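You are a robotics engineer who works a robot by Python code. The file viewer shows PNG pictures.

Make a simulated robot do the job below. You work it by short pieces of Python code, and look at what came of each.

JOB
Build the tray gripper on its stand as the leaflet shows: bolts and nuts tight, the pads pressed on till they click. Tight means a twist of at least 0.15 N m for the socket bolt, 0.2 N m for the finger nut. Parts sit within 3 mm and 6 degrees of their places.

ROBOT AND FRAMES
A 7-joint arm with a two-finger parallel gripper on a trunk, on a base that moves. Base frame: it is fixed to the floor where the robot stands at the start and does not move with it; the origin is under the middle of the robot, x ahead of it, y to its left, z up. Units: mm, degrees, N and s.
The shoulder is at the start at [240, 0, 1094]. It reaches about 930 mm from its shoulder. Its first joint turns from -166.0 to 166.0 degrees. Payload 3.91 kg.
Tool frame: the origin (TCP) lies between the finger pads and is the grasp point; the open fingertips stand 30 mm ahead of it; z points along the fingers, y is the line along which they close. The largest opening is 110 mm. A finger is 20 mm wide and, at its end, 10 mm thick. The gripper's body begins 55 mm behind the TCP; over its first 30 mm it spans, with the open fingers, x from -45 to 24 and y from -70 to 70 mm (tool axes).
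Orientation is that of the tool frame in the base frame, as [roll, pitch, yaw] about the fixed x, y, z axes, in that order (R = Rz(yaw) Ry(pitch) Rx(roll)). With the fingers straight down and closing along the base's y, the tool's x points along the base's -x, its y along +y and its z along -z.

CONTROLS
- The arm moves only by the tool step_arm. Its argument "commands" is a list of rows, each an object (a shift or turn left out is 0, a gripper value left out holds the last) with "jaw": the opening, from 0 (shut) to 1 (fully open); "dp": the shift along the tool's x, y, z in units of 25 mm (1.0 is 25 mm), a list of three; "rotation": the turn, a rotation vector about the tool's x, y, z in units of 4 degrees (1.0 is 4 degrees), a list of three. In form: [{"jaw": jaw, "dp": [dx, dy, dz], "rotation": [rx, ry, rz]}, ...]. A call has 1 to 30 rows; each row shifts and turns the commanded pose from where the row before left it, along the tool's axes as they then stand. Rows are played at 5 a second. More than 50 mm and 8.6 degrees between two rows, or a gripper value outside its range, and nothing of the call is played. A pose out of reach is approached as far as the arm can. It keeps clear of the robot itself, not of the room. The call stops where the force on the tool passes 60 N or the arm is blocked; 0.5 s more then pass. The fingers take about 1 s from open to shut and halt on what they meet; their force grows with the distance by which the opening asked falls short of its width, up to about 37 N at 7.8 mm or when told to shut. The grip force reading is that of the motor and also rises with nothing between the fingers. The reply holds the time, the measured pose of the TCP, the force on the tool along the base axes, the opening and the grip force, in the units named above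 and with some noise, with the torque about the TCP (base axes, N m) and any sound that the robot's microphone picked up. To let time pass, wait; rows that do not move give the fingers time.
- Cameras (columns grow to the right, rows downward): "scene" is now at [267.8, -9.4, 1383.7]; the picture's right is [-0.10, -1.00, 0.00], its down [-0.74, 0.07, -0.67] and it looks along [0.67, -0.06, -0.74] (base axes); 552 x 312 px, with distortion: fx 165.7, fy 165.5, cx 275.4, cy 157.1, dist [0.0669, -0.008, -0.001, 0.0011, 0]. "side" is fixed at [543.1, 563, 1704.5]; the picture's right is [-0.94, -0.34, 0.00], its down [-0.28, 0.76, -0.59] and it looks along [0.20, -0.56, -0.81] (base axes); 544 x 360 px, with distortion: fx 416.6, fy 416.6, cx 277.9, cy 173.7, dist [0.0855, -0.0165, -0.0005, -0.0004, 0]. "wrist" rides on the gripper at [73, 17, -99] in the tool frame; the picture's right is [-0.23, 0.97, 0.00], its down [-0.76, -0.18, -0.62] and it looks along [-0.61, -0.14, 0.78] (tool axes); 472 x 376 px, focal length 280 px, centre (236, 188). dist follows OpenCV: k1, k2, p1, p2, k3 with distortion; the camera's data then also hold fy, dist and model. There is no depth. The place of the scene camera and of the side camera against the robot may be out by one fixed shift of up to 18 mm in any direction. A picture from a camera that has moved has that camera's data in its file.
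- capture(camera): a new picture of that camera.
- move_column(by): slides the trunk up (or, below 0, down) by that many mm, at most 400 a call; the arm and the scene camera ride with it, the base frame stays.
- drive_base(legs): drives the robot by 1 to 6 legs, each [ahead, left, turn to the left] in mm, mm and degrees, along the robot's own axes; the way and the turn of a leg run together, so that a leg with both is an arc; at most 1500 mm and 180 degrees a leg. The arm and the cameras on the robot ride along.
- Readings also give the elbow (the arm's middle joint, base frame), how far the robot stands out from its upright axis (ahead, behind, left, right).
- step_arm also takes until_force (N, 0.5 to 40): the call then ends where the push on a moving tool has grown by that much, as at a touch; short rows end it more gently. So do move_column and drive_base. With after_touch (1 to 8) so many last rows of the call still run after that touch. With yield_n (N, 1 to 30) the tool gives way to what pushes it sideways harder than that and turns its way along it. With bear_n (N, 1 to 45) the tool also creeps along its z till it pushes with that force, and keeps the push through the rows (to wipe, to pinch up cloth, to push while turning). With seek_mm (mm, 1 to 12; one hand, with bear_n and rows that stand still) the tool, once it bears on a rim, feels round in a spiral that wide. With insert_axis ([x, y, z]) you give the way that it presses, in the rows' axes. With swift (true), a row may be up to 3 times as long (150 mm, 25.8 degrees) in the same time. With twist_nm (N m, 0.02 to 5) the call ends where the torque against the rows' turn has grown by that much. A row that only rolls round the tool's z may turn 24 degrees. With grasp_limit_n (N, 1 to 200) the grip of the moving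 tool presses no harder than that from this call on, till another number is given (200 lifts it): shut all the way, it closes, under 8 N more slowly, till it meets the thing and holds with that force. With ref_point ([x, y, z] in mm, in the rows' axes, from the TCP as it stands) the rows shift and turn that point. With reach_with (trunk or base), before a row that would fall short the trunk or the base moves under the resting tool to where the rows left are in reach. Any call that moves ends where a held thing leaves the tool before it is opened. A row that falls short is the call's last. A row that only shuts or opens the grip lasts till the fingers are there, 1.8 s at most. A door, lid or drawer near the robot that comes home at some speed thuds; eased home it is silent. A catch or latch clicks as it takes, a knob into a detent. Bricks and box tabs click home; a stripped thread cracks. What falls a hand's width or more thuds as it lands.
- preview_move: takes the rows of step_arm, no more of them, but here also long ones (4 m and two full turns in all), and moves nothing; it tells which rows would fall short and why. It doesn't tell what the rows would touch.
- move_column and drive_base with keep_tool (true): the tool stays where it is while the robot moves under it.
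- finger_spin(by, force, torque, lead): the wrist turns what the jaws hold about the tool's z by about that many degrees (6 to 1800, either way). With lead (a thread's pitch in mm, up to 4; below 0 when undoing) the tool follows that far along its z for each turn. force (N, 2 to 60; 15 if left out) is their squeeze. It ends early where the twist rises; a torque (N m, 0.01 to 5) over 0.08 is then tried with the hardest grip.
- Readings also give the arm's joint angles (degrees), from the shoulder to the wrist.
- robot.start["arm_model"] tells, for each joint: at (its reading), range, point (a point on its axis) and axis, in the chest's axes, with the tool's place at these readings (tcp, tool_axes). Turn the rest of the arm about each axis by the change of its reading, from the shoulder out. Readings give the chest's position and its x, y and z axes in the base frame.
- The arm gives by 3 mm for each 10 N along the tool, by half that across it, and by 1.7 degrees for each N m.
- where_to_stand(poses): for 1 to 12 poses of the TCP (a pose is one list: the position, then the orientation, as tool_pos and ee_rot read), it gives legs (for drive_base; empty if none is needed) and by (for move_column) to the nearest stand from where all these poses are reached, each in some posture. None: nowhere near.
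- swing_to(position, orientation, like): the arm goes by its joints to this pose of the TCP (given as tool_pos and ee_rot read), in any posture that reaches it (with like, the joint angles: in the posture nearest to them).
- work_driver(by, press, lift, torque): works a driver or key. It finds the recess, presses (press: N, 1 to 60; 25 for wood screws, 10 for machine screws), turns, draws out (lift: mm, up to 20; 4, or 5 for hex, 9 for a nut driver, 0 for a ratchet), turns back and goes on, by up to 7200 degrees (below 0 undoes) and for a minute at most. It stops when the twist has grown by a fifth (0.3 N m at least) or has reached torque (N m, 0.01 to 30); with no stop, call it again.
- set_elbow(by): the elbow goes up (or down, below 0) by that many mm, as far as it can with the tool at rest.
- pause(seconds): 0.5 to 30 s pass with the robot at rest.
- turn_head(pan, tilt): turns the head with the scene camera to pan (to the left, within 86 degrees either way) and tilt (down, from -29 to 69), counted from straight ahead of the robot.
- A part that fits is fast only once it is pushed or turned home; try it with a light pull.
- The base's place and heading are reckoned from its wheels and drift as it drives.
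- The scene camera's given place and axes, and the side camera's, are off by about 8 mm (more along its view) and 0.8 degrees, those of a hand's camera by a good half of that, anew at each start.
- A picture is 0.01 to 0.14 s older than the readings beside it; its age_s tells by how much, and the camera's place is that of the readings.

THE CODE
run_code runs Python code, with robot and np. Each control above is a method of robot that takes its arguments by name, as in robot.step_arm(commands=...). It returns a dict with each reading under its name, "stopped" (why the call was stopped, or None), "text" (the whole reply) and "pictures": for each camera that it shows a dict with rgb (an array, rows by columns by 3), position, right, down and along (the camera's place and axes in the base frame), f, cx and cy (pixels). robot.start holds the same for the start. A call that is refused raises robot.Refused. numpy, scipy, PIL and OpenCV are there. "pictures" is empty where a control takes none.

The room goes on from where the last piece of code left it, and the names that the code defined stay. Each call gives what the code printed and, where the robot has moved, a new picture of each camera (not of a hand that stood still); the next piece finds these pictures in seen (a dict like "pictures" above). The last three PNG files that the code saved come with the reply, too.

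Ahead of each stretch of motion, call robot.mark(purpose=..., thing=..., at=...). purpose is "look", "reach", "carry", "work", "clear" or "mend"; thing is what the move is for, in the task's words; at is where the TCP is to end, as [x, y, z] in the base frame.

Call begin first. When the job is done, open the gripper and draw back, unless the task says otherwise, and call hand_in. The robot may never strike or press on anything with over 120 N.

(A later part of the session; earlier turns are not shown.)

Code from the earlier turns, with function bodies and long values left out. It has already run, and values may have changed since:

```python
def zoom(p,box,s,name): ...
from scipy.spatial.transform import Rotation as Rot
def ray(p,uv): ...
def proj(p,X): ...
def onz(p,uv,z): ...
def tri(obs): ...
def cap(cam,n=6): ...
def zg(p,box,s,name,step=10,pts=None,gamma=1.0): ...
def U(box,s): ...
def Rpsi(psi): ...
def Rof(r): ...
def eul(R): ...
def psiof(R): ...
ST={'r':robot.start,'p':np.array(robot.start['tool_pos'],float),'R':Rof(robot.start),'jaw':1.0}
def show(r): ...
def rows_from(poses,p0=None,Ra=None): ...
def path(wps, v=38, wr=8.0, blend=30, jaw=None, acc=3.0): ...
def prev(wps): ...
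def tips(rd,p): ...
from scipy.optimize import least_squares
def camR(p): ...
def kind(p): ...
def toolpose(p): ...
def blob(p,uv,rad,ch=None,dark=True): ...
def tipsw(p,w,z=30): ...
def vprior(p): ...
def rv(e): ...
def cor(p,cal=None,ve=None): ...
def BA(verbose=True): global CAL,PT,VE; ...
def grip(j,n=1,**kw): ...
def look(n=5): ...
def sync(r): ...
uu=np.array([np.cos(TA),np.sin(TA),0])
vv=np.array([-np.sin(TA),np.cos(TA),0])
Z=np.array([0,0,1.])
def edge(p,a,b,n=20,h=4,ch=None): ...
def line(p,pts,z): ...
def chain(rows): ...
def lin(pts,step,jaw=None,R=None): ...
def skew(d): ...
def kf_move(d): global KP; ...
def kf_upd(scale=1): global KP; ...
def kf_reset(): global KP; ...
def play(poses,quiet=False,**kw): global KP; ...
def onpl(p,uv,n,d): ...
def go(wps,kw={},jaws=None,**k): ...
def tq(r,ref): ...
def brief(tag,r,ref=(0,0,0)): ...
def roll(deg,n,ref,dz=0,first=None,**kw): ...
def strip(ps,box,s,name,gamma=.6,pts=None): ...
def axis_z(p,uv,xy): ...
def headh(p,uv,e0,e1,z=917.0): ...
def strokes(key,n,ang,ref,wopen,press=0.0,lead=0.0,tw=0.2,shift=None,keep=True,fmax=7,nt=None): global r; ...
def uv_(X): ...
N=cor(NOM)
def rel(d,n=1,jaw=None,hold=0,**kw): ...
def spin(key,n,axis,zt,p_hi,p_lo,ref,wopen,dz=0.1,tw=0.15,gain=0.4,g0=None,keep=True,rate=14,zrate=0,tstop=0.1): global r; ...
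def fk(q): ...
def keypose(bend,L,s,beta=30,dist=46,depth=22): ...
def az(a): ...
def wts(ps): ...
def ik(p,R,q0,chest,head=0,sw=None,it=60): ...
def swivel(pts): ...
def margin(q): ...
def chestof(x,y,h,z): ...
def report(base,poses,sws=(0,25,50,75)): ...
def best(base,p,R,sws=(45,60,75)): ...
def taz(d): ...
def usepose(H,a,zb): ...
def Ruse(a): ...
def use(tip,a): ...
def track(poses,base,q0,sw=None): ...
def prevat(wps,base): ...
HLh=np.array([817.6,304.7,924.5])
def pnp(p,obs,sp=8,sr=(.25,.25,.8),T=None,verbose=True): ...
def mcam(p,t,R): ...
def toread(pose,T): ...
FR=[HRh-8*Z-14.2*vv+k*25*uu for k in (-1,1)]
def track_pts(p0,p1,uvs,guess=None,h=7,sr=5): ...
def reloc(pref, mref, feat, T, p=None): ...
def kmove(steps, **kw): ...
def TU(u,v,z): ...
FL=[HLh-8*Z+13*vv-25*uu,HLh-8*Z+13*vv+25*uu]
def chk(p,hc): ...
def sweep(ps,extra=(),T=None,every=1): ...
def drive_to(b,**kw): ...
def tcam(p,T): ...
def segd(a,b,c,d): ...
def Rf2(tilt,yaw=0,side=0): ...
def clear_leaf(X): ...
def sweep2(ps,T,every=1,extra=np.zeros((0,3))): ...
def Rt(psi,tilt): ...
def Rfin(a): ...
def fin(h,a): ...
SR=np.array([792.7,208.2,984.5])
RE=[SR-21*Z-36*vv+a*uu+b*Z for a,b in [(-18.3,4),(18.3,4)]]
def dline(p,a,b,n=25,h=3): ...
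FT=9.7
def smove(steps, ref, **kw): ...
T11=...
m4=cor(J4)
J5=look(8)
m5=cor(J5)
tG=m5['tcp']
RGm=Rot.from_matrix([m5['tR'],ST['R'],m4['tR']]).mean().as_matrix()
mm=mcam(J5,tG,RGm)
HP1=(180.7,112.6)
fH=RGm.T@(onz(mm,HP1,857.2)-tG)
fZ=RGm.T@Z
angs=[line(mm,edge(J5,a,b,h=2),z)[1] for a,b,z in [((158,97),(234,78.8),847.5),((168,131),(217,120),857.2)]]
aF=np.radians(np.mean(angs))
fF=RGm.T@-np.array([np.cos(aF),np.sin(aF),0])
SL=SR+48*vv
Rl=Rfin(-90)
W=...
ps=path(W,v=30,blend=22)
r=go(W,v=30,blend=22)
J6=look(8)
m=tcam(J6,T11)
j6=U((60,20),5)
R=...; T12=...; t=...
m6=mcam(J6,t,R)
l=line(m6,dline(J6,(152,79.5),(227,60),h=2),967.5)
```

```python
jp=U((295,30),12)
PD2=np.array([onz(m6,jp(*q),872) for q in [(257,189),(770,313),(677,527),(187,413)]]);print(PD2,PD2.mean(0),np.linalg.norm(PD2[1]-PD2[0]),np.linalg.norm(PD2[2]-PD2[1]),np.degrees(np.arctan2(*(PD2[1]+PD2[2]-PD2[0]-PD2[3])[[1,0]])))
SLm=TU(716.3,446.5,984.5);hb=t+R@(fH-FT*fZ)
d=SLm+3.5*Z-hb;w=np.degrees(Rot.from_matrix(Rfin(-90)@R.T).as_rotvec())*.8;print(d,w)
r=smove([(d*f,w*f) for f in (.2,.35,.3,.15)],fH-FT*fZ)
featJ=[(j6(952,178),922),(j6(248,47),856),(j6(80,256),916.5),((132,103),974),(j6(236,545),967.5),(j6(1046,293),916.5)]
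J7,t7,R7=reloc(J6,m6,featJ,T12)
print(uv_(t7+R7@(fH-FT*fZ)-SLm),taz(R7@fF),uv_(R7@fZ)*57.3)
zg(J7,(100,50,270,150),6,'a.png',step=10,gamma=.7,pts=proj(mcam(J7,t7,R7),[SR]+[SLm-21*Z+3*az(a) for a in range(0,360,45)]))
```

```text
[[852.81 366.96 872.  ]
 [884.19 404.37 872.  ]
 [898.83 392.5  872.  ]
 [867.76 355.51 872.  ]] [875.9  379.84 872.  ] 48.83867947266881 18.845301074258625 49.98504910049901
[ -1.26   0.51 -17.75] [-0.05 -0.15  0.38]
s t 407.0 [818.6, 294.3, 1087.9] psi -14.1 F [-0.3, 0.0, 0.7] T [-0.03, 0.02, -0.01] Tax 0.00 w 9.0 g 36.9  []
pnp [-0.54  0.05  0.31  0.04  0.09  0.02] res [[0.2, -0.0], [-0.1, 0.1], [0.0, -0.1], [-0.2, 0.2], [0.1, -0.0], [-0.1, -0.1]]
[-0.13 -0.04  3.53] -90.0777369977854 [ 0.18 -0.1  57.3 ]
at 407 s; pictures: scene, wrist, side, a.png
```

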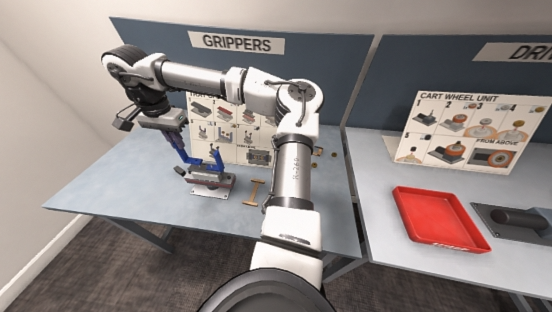

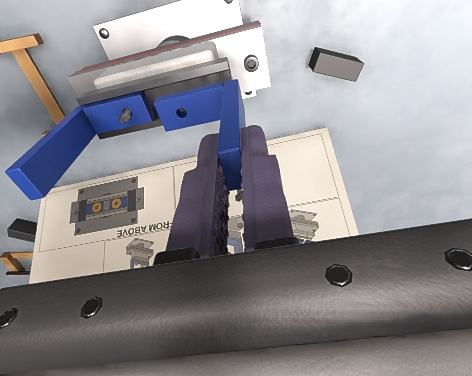

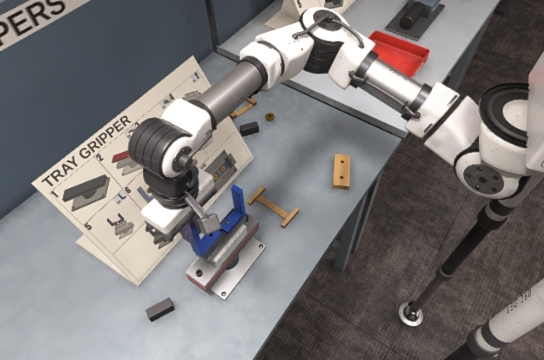

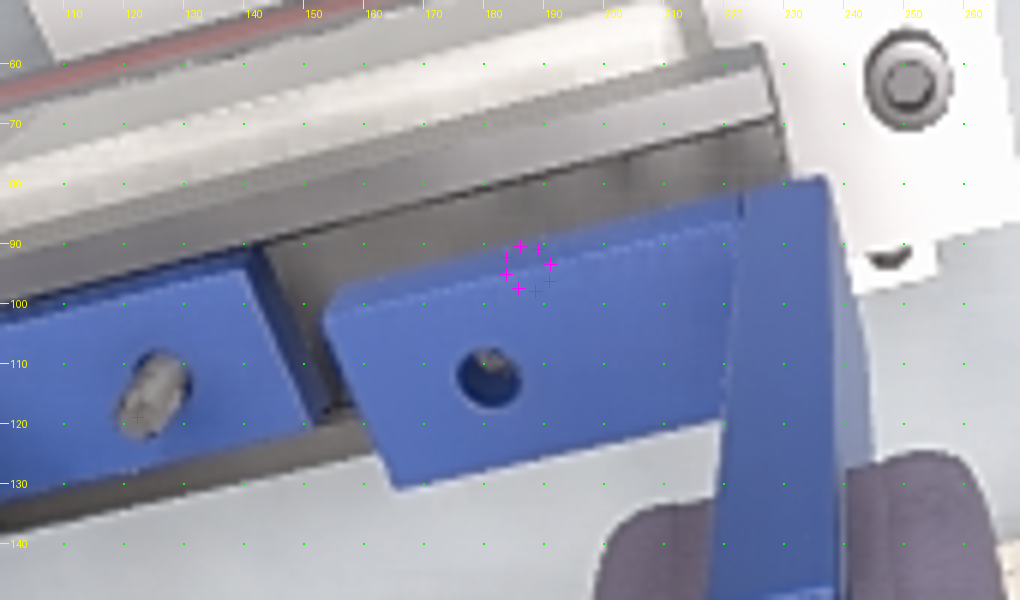

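```python
r=smove([(-1*Z,0)]*6+[(-2.2*Z,0)]*6+[(-1*Z,0)]*9,fH-FT*fZ,until_force=5)
J8,t8,R8=reloc(J6,m6,featJ,T12)
print(uv_(t8+R8@(fH-FT*fZ)-SLm),taz(R8@fF),uv_(R8@fZ)*57.3)
zg(J8,(60,60,270,170),5,'a.png',step=10,gamma=.7,pts=proj(mcam(J8,t8,R8),[SR,SLm]))
```

```text
s t 411.6 [818.2, 292.9, 1065.2] psi -14.0 F [1.1, -0.8, 0.8] T [0.0, 0.01, 0.0] Tax -0.05 w 9.0 g 37.2 stopped in row 20: the force on the tool changed by as much as was asked; the commanded pose now lies on the row's line, as far along as the tool got []
pnp [-0.94  0.2  -0.17  0.11  0.09 -0.04] res [[0.6, 0.2], [0.0, 0.2], [-0.1, -0.3], [-0.5, 0.3], [0.4, -0.2], [-0.4, -0.3]]
[ -0.04  -0.82 -20.16] -90.09376407493518 [ 0.06  0.08 57.3 ]
at 412 s; pictures: scene, wrist, side, a.png
```

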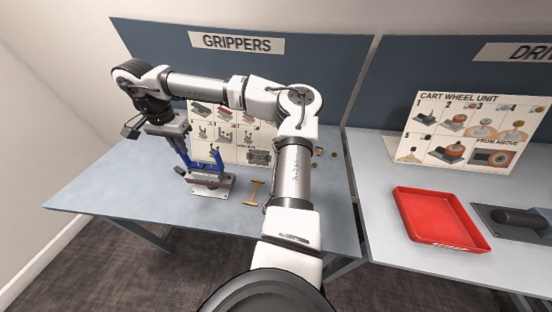

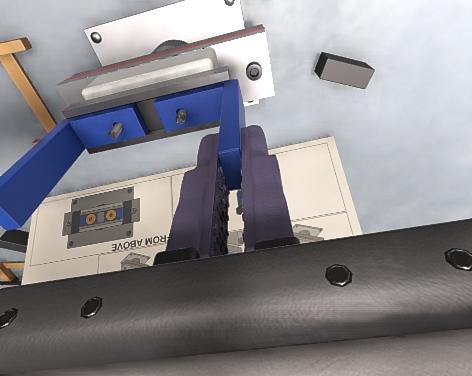

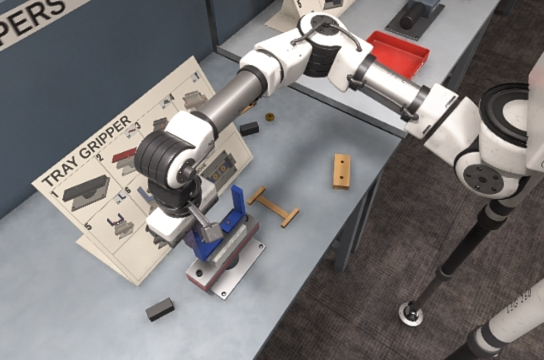

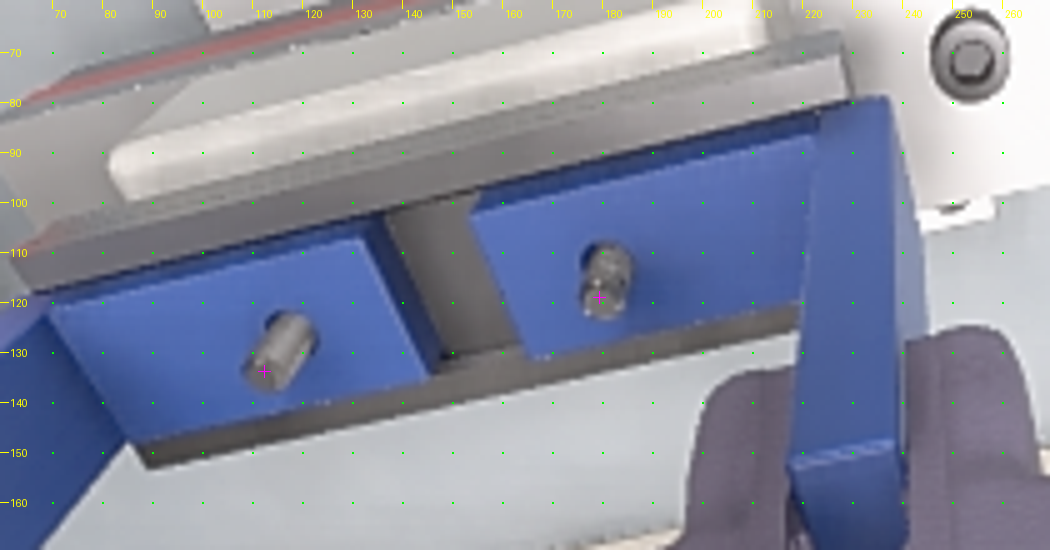

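```python
robot.mark(purpose='clear',thing='blue finger on the left stud',at=(ST['p']+45*Z).round().tolist())
r=grip(36/110)
J9=look(8)
zg(J9,(260,105,380,250),7,'a.png',step=10,gamma=.6)
zg(J9,(95,125,215,280),7,'b.png',step=10,gamma=.6)
zg(J9,(0,40,280,260),4,'c.png',step=10,gamma=.7)
```

```text
t 412.4 pos [818.2, 292.9, 1065.2] rot [-179.9, -0.1, 166.0] psi -14.0 F [0.4, 0.6, -0.7] T [0.0, -0.02, 0.0] w 35.5 g 0.1 stopped None
  j [20.3, 102.4, -85.4, 96.8, -77.0, 93.0, -87.8] elbow [711.5, -51.6, 1240.6] chest [267.7, 31.9, 1162.2]
  > mean force: [0.1, 0.21, 0.41]
  > joints allow a turn about the tool's z of: [260.0, -80.0]
at 412 s; pictures: scene, wrist, side, a.png, b.png, c.png
```

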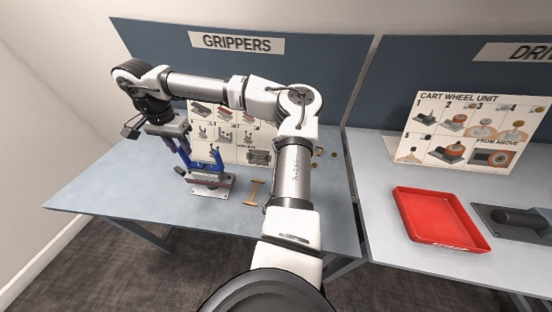

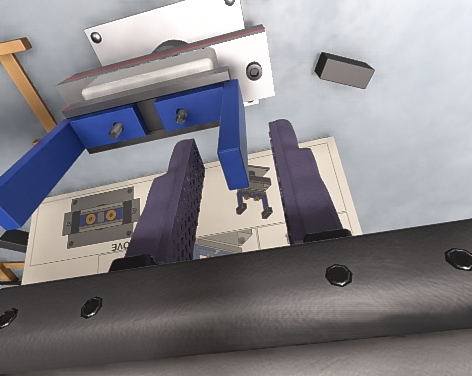

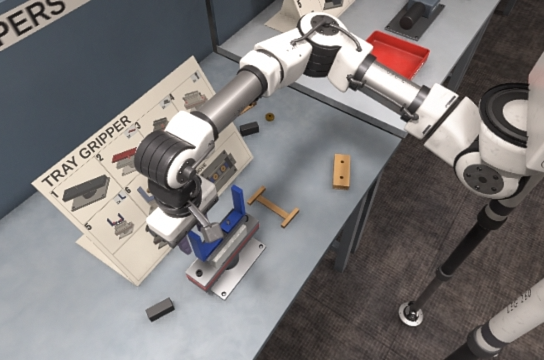

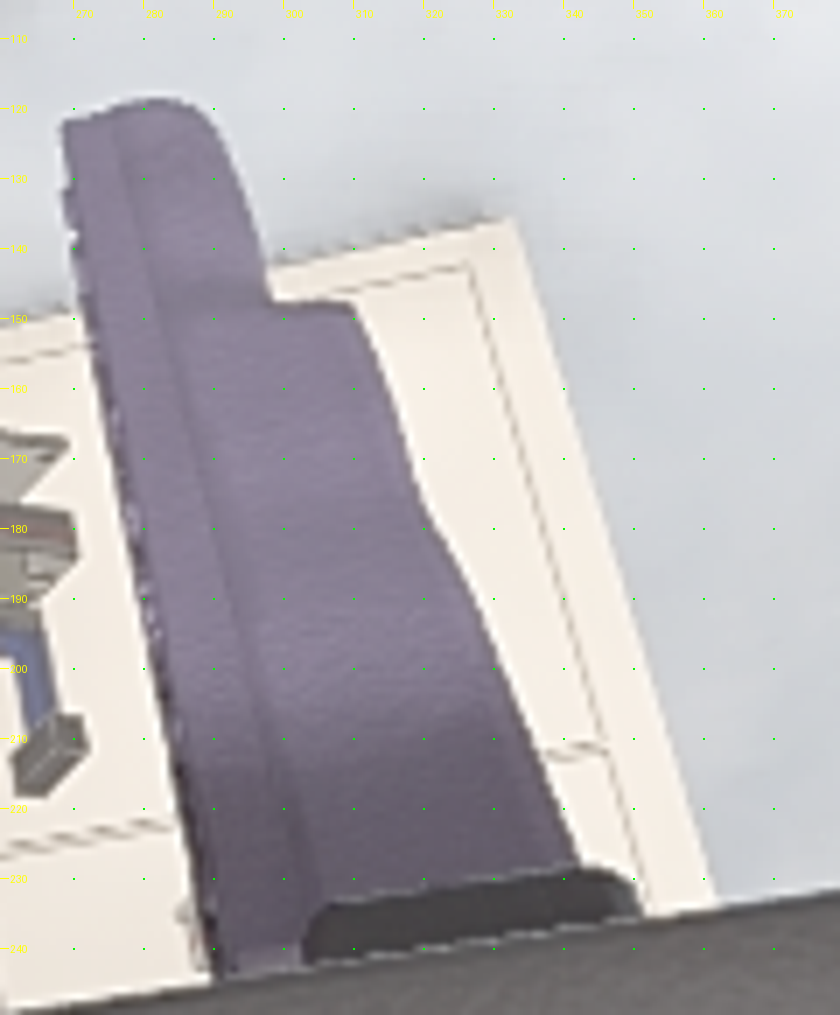

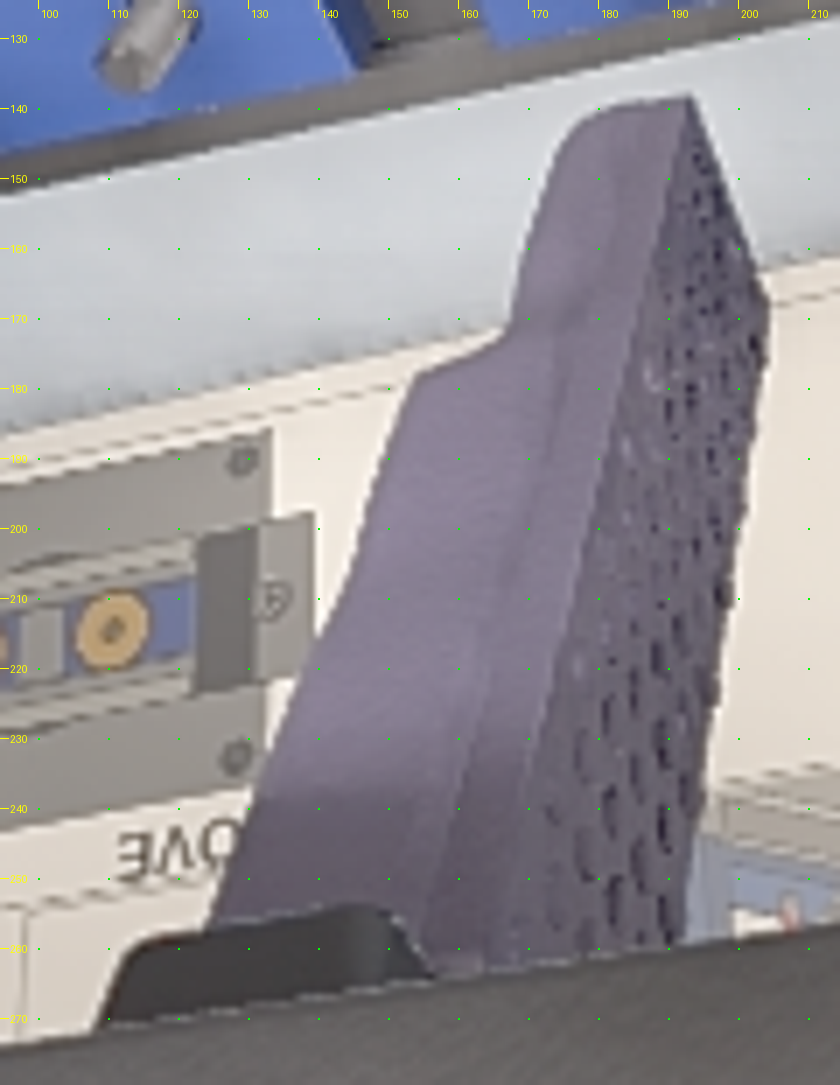

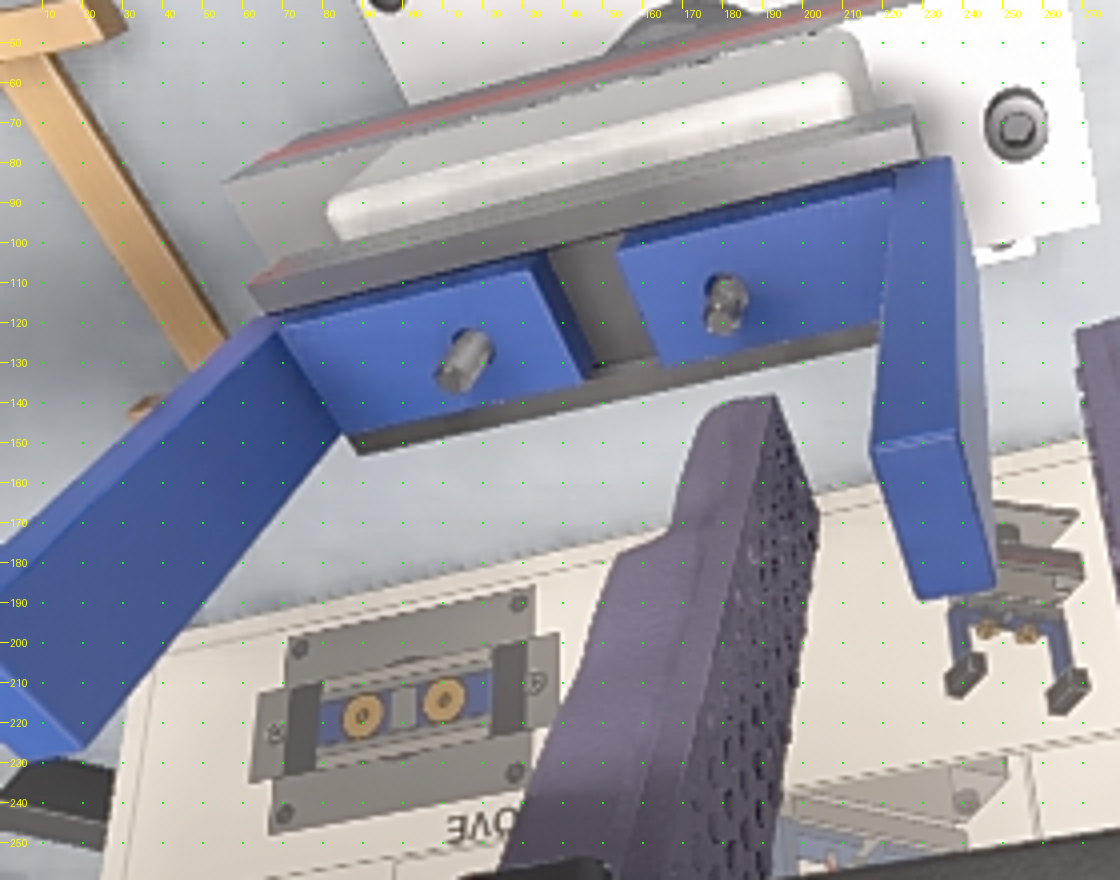

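```python
fa=U((260,105),7);fb=U((95,125),7)
for q in [(62,121),(225,140),(274,300),(355,305),(425,510),(470,590),(580,865),(215,975),(640,915),(305,960)]: print('R',onpl(N,fa(*q),[1,0,0],10).round(1))
for q in [(690,95),(555,150),(510,330),(415,378),(352,575),(208,928),(95,1025),(435,978)]: print('L',onpl(N,fb(*q),[1,0,0],10).round(1))
print(onpl(N,fa(640,915),[1,0,0],13),onpl(N,fa(600,868),[1,0,0],13),onpl(N,fa(700,908),[1,0,0],24))
m9=mcam(J9,t8,R8);j9=U((0,40),4)
print([uv_(onz(m9,j9(*q),1054)).round(1) for q in [(871,448),(955,428),(997,585),(920,599)]])
zg(J9,(60,185,290,250),5,'a.png',step=20,gamma=1)
SD9=cap('side',8);cD=cor(SD9)
for k,z in (('nut1',855),('nut2',855),('pad1',860),('pad2',860)):
    X=PT[k].copy();X[2]=z;q=proj(cD,[X])[0];b=blob(SD9,q,8 if 'nut' in k else 18,ch=2);print(k,onz(cD,b,z)-X)
```

```text
R [10.  18.6 29.8]
R [10.  28.4 22.5]
R [10.  28.   2.8]
R [10.  32.1  0.7]
R [ 10.   31.6 -17.9]
R [ 10.   32.1 -24.1]
R [ 10.   32.1 -40.8]
R [ 10.   17.7 -43.5]
R [ 10.   33.4 -43.6]
R [ 10.   21.2 -43.4]
L [ 10.  -18.6  29.4]
L [ 10.  -27.8  25.4]
L [ 10.  -26.8   3.8]
L [ 10.  -32.1   0.6]
L [ 10.  -31.4 -16.8]
L [ 10.  -32.1 -39.3]
L [ 10.  -35.8 -43.6]
L [ 10.  -20.5 -43.7]
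[ 13.    32.61 -46.04] [ 13.    31.94 -43.66] [ 24.    31.18 -55.01]
[array([ 705.5,  478.8, 1054. ]), array([ 705.2,  487.8, 1054. ]), array([ 726.3,  487.9, 1054. ]), array([ 726.3,  478.8, 1054. ])]
nut1 [ 0.74 -1.77  0.  ]
nut2 [ 9.71 -3.46  0.  ]
pad1 [ 9.63 -8.15 -0.  ]
pad2 [-0.62  0.9   0.  ]
at 412 s; pictures: a.png
```

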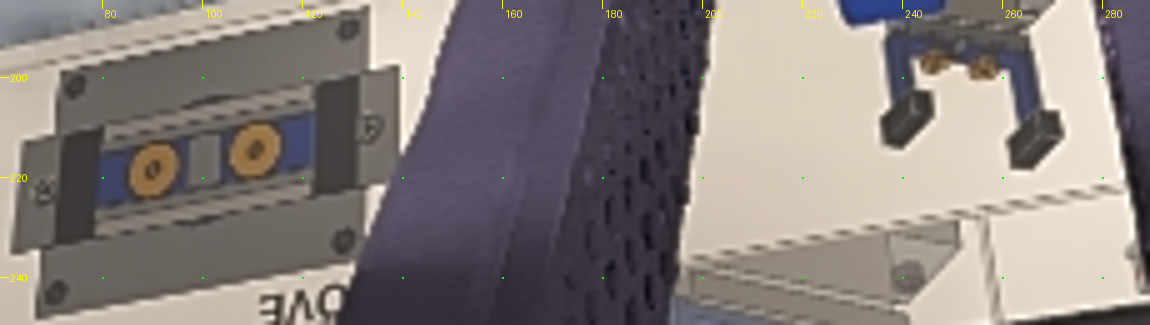

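```python
kf_reset()
RN=Rpsi(-56)
N1=np.array([864.1,-204.5,862.1])
W=[(ST['p']+46*Z,ST['R']),toread((TU(745,310,1112),Rpsi(-30)),T11),toread((N1+110*Z-25*uu+25*vv,RN),T11),toread((N1+62*Z,RN),T11)]
ps=path(W,v=32,blend=14);sweep2(ps,T11,2);prev(W)
robot.mark(purpose='reach',thing='first finger nut',at=toread((N1+21*Z,RN),T11)[0].round().tolist())
r=go(W,v=32,blend=14,jaws=[(.4,42/110)])
M1=look(8);m=cor(M1)
zg(M1,(170,70,300,180),8,'a.png',step=10,gamma=.8,pts=proj(tcam(M1,T11),[N1]))
```

```text
[ 718.  485. 1073.] leaf 199 wall 442 zmin 1041
[ 721.  467. 1109.] leaf 214 wall 440 zmin 1077
[ 731.  404. 1110.] leaf 203 wall 431 zmin 1078
[ 740.  341. 1111.] leaf 190 wall 417 zmin 1079
[ 757.  283. 1098.] leaf 165 wall 396 zmin 1066
[ 780.  230. 1070.] leaf 128 wall 369 zmin 1038
[ 803.  177. 1043.] leaf 91 wall 342 zmin 1011
[ 826.  125. 1015.] leaf 55 wall 316 zmin 983
[850.  72. 988.] leaf 60 wall 291 zmin 956
[874.  30. 950.] leaf 66 wall 265 zmin 918
[888.  17. 924.] leaf 75 wall 251 zmin 892
[888.  17. 924.] leaf 75 wall 251 zmin 892
every row is in reach
t 416.9 pos [871.4, -201.2, 922.5] rot [179.7, -0.3, 124.5] psi -55.5 F [0.3, 0.2, 0.4] T [0.02, 0.06, -0.02] w 41.9 g 0.0 stopped None
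  j [71.3, 89.1, -94.0, 90.9, -90.7, 85.8, -104.0] elbow [525.4, -294.1, 1154.3] chest [267.7, 31.9, 1162.2]
  > joints allow a turn about the tool's z of: [280.0, -60.0]
  pose [ 871.6  -200.87  922.29] err [ 3.02  0.87 -2.17] [ 0.18 -0.09  0.23] vs chain [ 3.02  0.87 -2.17] [ 0.18 -0.09  0.23]
at 417 s; pictures: scene, wrist, side, a.png
```

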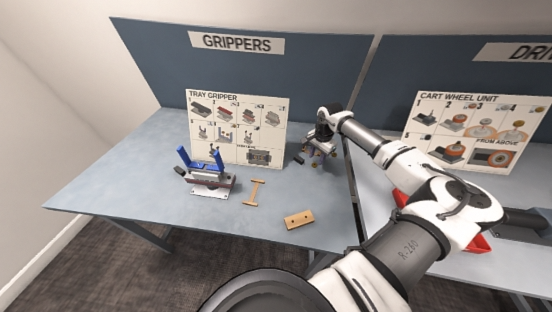

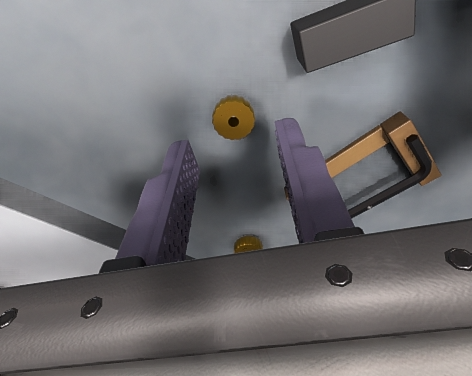

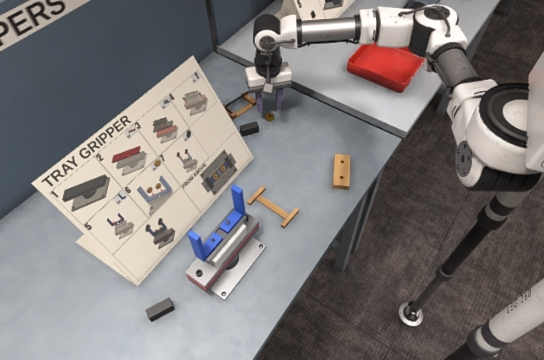

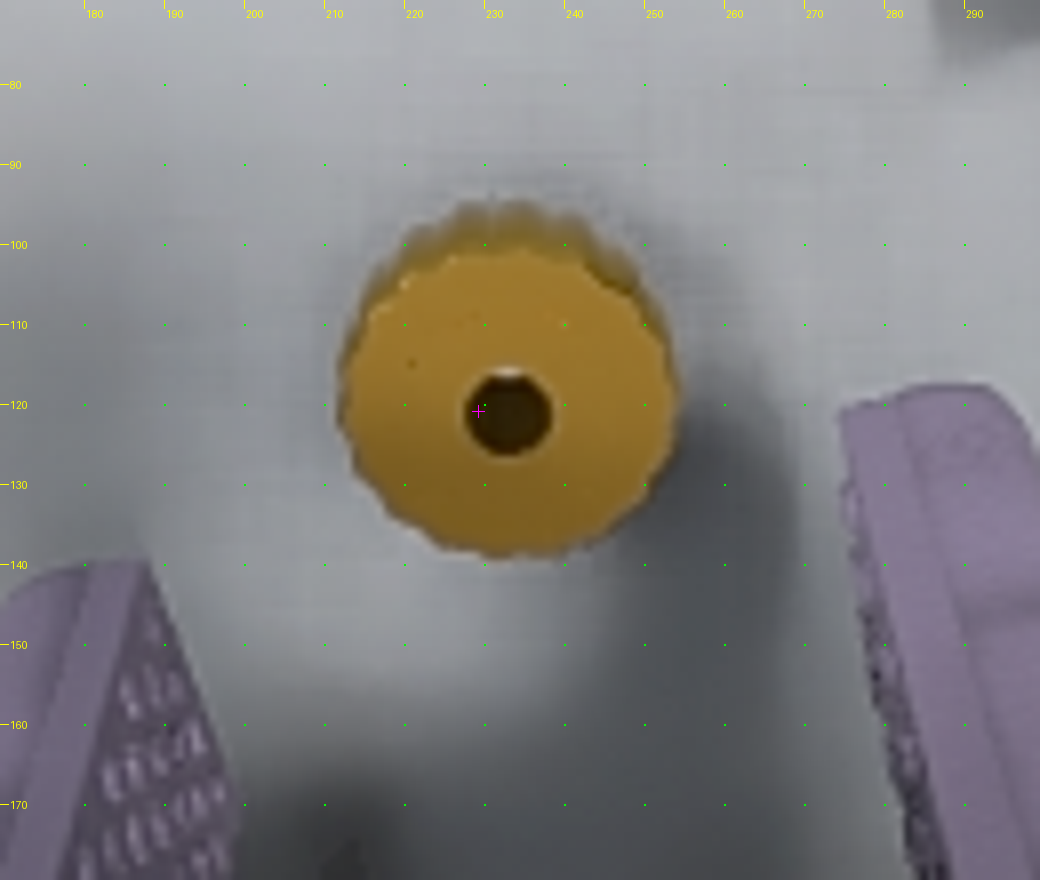

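```python
def circ(p,m,c,rad,angs,z,h=3):
    from scipy.ndimage import map_coordinates
    g=p['rgb'].astype(float);out=[];ss=np.arange(-h,h+.01,.1)
    for a in angs:
        X=np.array([[c[0],c[1],z]])+(rad+ss)[:,None]*np.array([np.cos(np.radians(a)),np.sin(np.radians(a)),0]);xy=proj(m,X)
        pr=np.stack([map_coordinates(g[...,k],[xy[:,1],xy[:,0]],order=1) for k in range(3)],1)
        gr=np.linalg.norm(np.gradient(pr,axis=0),axis=1);wt=np.clip(gr-.5*gr.max(),0,None);out.append(wt@X/wt.sum())
    P=np.array(out)[:,:2];s=least_squares(lambda x:np.linalg.norm(P-x[:2],axis=1)-x[2],[c[0],c[1],rad],loss='soft_l1',f_scale=.3);return s.x,np.std(s.fun)
hN=blob(M1,(233,121.2),8);Nn=onz(m,hN,862);print(hN,Nn,circ(M1,m,Nn,12.8,np.arange(215,395,4),861,2))
print(circ(M1,m,Nn,12.8,np.arange(70,180,4),847.5,2))
print('still',blob(look(4),hN,8))
ST['p']=m['tcp'].copy();ST['R']=m['tR'].copy();kf_reset()
r=play(path([(np.r_[Nn[:2],905],RN),(np.r_[Nn[:2],884],RN)],v=12,blend=4,acc=2))
M2=look(8);m2=cor(M2);q=proj(m2,[Nn])[0];h2=blob(M2,q,10);print(q,h2,m2['tR'].T@(onz(m2,h2,862)-m2['tcp']),tri([(m,hN),(m2,h2)]))
zg(M2,(170,90,300,200),8,'a.png',step=10,gamma=.8,pts=[q])
```

```text
(np.float64(233.04965532098234), np.float64(121.46270465316675)) [ 870.87 -201.27  862.  ] (array([ 871.  , -201.43,   12.28]), np.float64(0.2227014445559792))
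(array([ 871.07, -201.89,   11.64]), np.float64(0.30544568386114124))
still (np.float64(233.0473611111111), np.float64(121.46791666666665))
t 418.2 pos [868.7, -202.5, 882.1] rot [179.7, -0.2, 124.1] psi -55.9 F [0.5, 0.3, 0.2] T [0.01, -0.03, -0.03] w 41.9 g 0.0 stopped None
  j [71.3, 86.3, -97.1, 90.4, -93.6, 82.7, -103.7] elbow [519.0, -292.1, 1133.8] chest [267.7, 31.9, 1162.2]
  > joints allow a turn about the tool's z of: [290.0, -60.0]
  pose [ 868.62 -202.69  881.81] err [-2.25 -1.42 -2.19] [ 0.32 -0.17  0.04] vs chain [-2.25 -1.42 -2.19] [ 0.32 -0.17  0.04]
[240.04 157.57] (np.float64(238.89310372192685), np.float64(157.4643017749914)) [ 0.04  2.03 19.82] (array([ 870.79, -201.79,  861.11]), [0.3, 0.3])
at 418 s; pictures: scene, wrist, side, a.png
```

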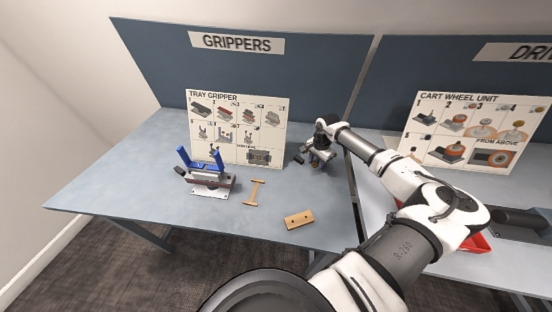

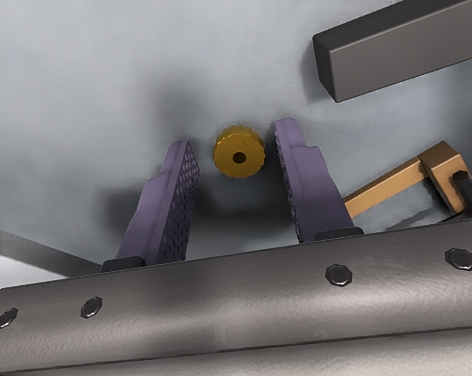

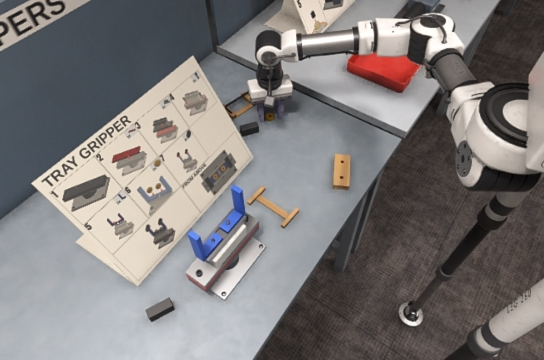

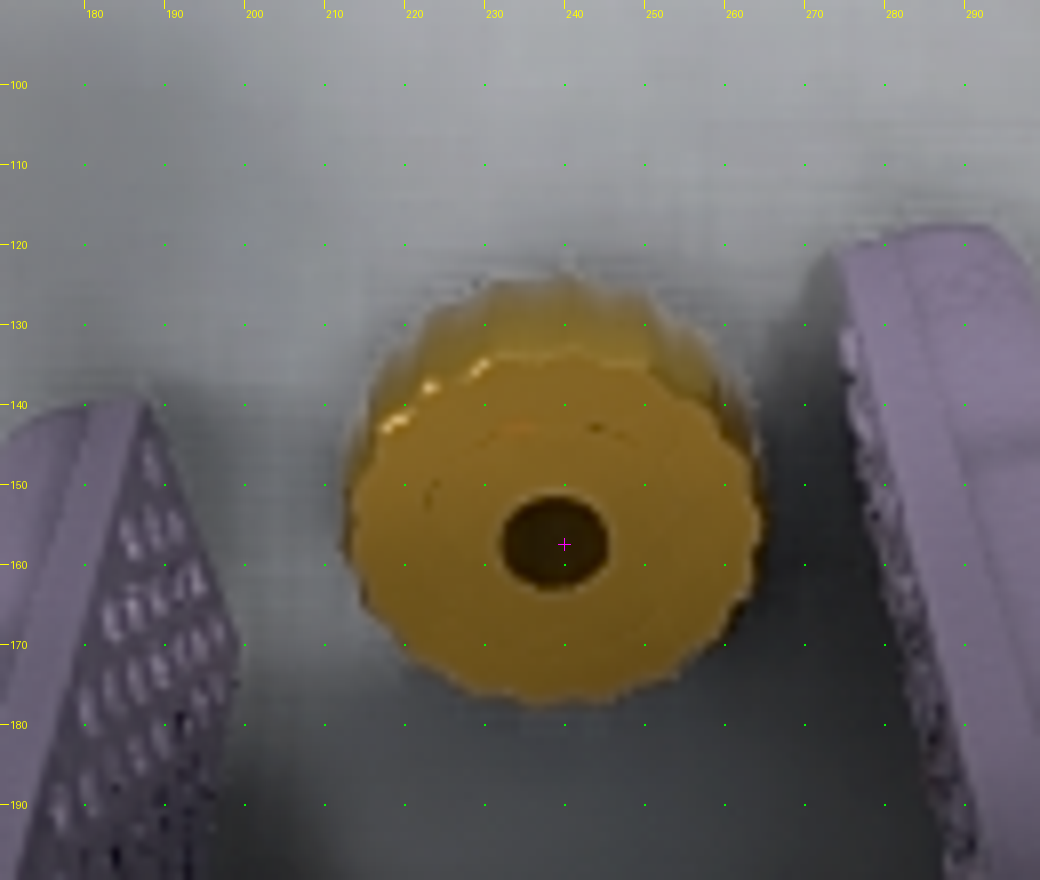

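```python
r=robot.step_arm(commands=[{'jaw':0},{'jaw':0}]);sync(r);show(r);kf_reset()
M3=look(8);m3=cor(M3);h3=blob(M3,(234.5,158.3),10)
tG=(m2['tcp']+m3['tcp']+ST['p'])/3;RGm=Rot.from_matrix([m2['tR'],m3['tR'],ST['R']]).mean().as_matrix();mm=mcam(M3,tG,RGm)
nT=RGm.T@(onz(mm,h3,861.7)-tG);nZ=RGm.T@Z;print(h3,nT,nZ,tG)
print(circ(M3,mm,tG,12,np.arange(90,160,3),847.5,2))
zg(M3,(170,90,300,200),8,'a.png',step=10,gamma=.8,pts=proj(N,[nT+12*np.array([np.cos(a),np.sin(a),0])-k*nZ for a in np.arange(0,6.2,.5236) for k in (0,14.2)]))
zg(M2,(300,0,472,110),6,'b.png',step=10,gamma=.8)
zg(M1,(280,0,430,90),7,'c.png',step=10,gamma=.8)
```

```text
t 419.2 pos [868.8, -202.5, 882.2] rot [179.7, -0.2, 124.1] psi -55.9 F [0.0, 0.0, 0.5] T [0.02, 0.01, -0.02] w 24.5 g 37.5 stopped None
  j [71.3, 86.3, -97.1, 90.4, -93.6, 82.7, -103.7] elbow [519.0, -292.1, 1133.8] chest [267.7, 31.9, 1162.2]
  > mean force: [0.1, 0.27, -0.09]
  > joints allow a turn about the tool's z of: [290.0, -60.0]
(np.float64(234.35151269270895), np.float64(158.0454966964182)) [ 0.   -0.19 20.14] [ 0.    0.01 -1.  ] [ 868.7  -202.69  881.85]
(array([ 873.88, -208.97,   18.57]), np.float64(0.25669851047039877))
at 419 s; pictures: scene, wrist, side, a.png, b.png, c.png
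```

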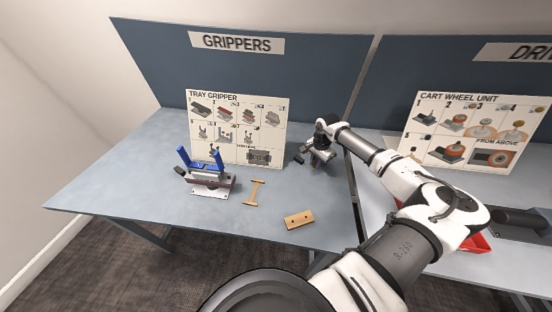

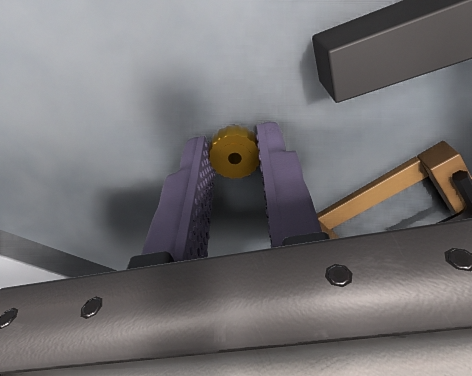

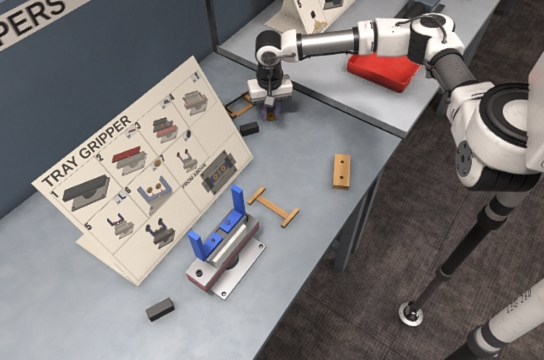

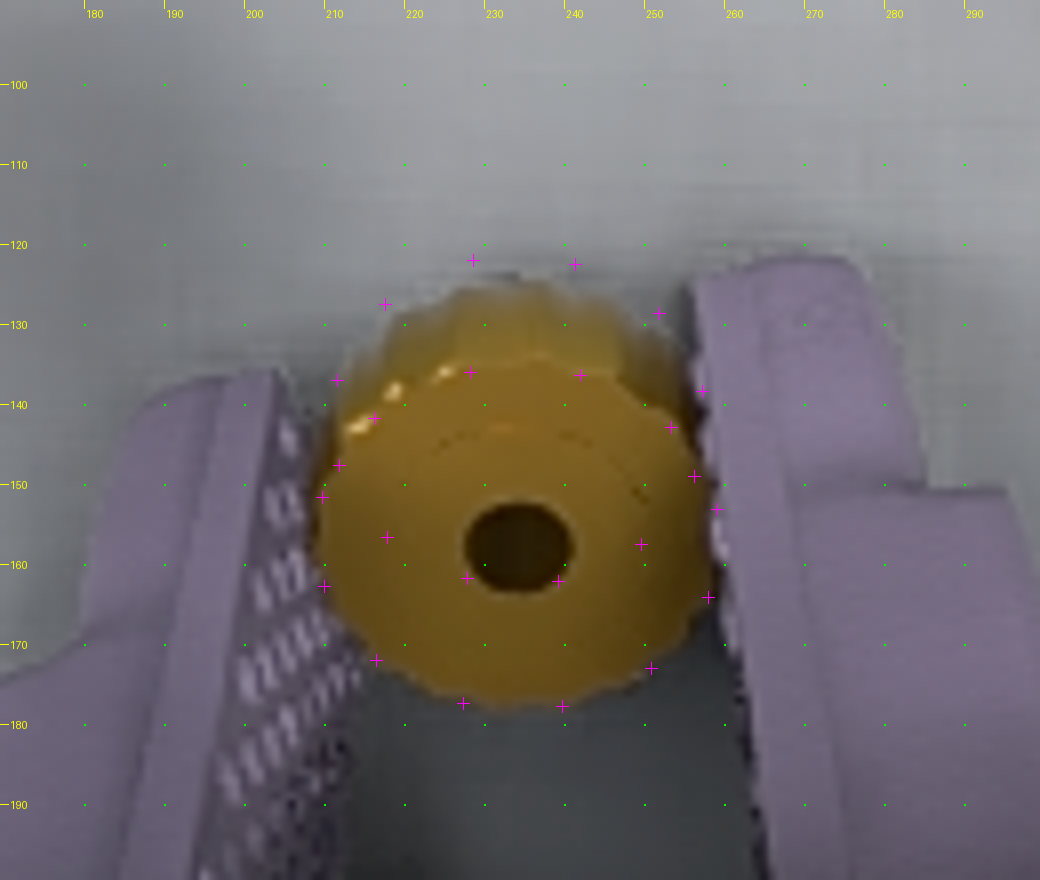

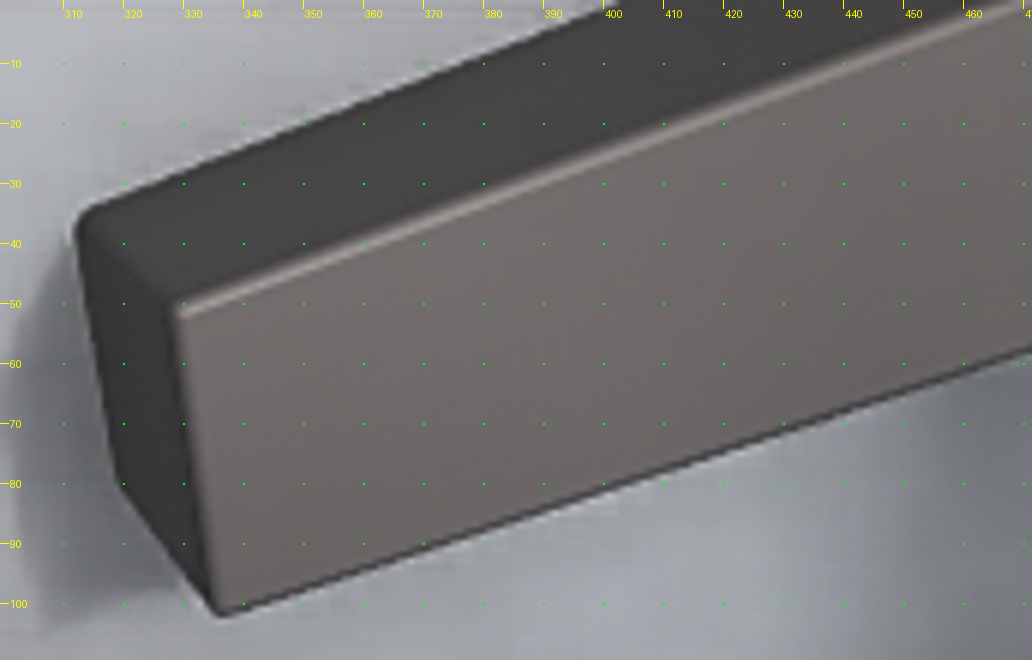

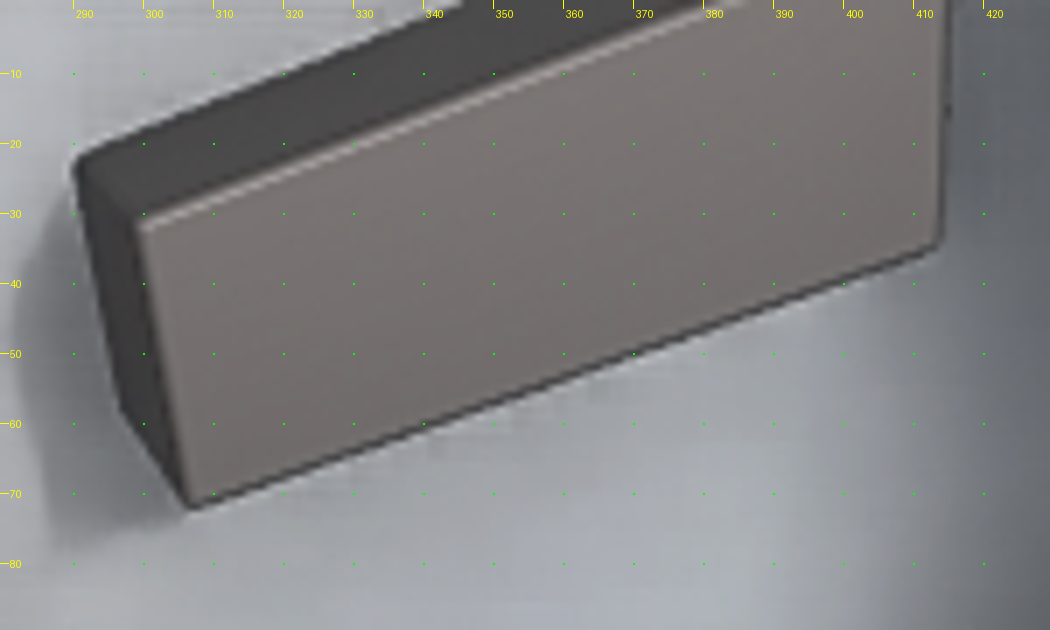

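```python
robot.mark(purpose='carry',thing='first finger nut onto the right stud',at=toread((SR+32*Z,RN),T11)[0].round().tolist())
RNa=Rpsi(-55)
W=[(ST['p']+45*Z-4*uu,ST['R']),toread((TU(815,170,1020),RNa),T11),toread((TU(772,412,1042),RNa),T11),toread((TU(722,410,1040),RNa),T11),toread((TU(716,402,1035),RNa),T11)]
ps=path(W,v=30,blend=20);sweep2(ps,T11,2)
r=go(W,v=30,blend=20)
M4=look(8);m=tcam(M4,T11)
FTZ=974
UPR=[TU(716+a,367,FTZ) for a in (-11,11)];FTR=[TU(716+a,414.8,FTZ) for a in (-11,11)];FTL=[TU(716+a,430.5,FTZ) for a in (-11,11)]
zg(M4,(130,0,330,200),5,'a.png',step=10,gamma=.8,pts=proj(m,[SR,SLm]+FTR+FTL))
```

```text
[887.  16. 891.] leaf 76 wall 252 zmin 859
[880.  27. 932.] leaf 66 wall 260 zmin 900
[859.  72. 960.] leaf 44 wall 280 zmin 928
[839. 118. 988.] leaf 34 wall 301 zmin 956
[ 818.  164. 1015.] leaf 59 wall 321 zmin 983
[ 806.  218. 1024.] leaf 74 wall 333 zmin 992
[ 796.  275. 1030.] leaf 85 wall 343 zmin 998
[ 786.  331. 1035.] leaf 97 wall 353 zmin 1003
[ 776.  387. 1040.] leaf 108 wall 363 zmin 1008
[ 740.  411. 1041.] leaf 141 wall 400 zmin 1009
[ 716.  402. 1035.] leaf 158 wall 424 zmin 1003
[ 716.  402. 1035.] leaf 158 wall 424 zmin 1003
t 423.9 pos [797.8, 216.6, 1035.8] rot [-180.0, -0.2, 125.0] psi -55.0 F [0.5, 0.6, -0.8] T [0.03, 0.03, 0.01] w 24.5 g 36.9 stopped None
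  j [33.3, 100.1, -85.3, 109.4, -78.8, 91.0, -47.6] elbow [685.9, -130.3, 1228.7] chest [267.6, 31.9, 1162.1]
  > joints allow a turn about the tool's z of: [220.0, -120.0]
  pose [ 797.26  216.1  1035.38] err [ 1.12  2.71 -1.33] [-0.06  0.2  -0.28] vs chain [ 1.12  2.71 -1.33] [-0.06  0.2  -0.28]
at 424 s; pictures: scene, wrist, side, a.png
```

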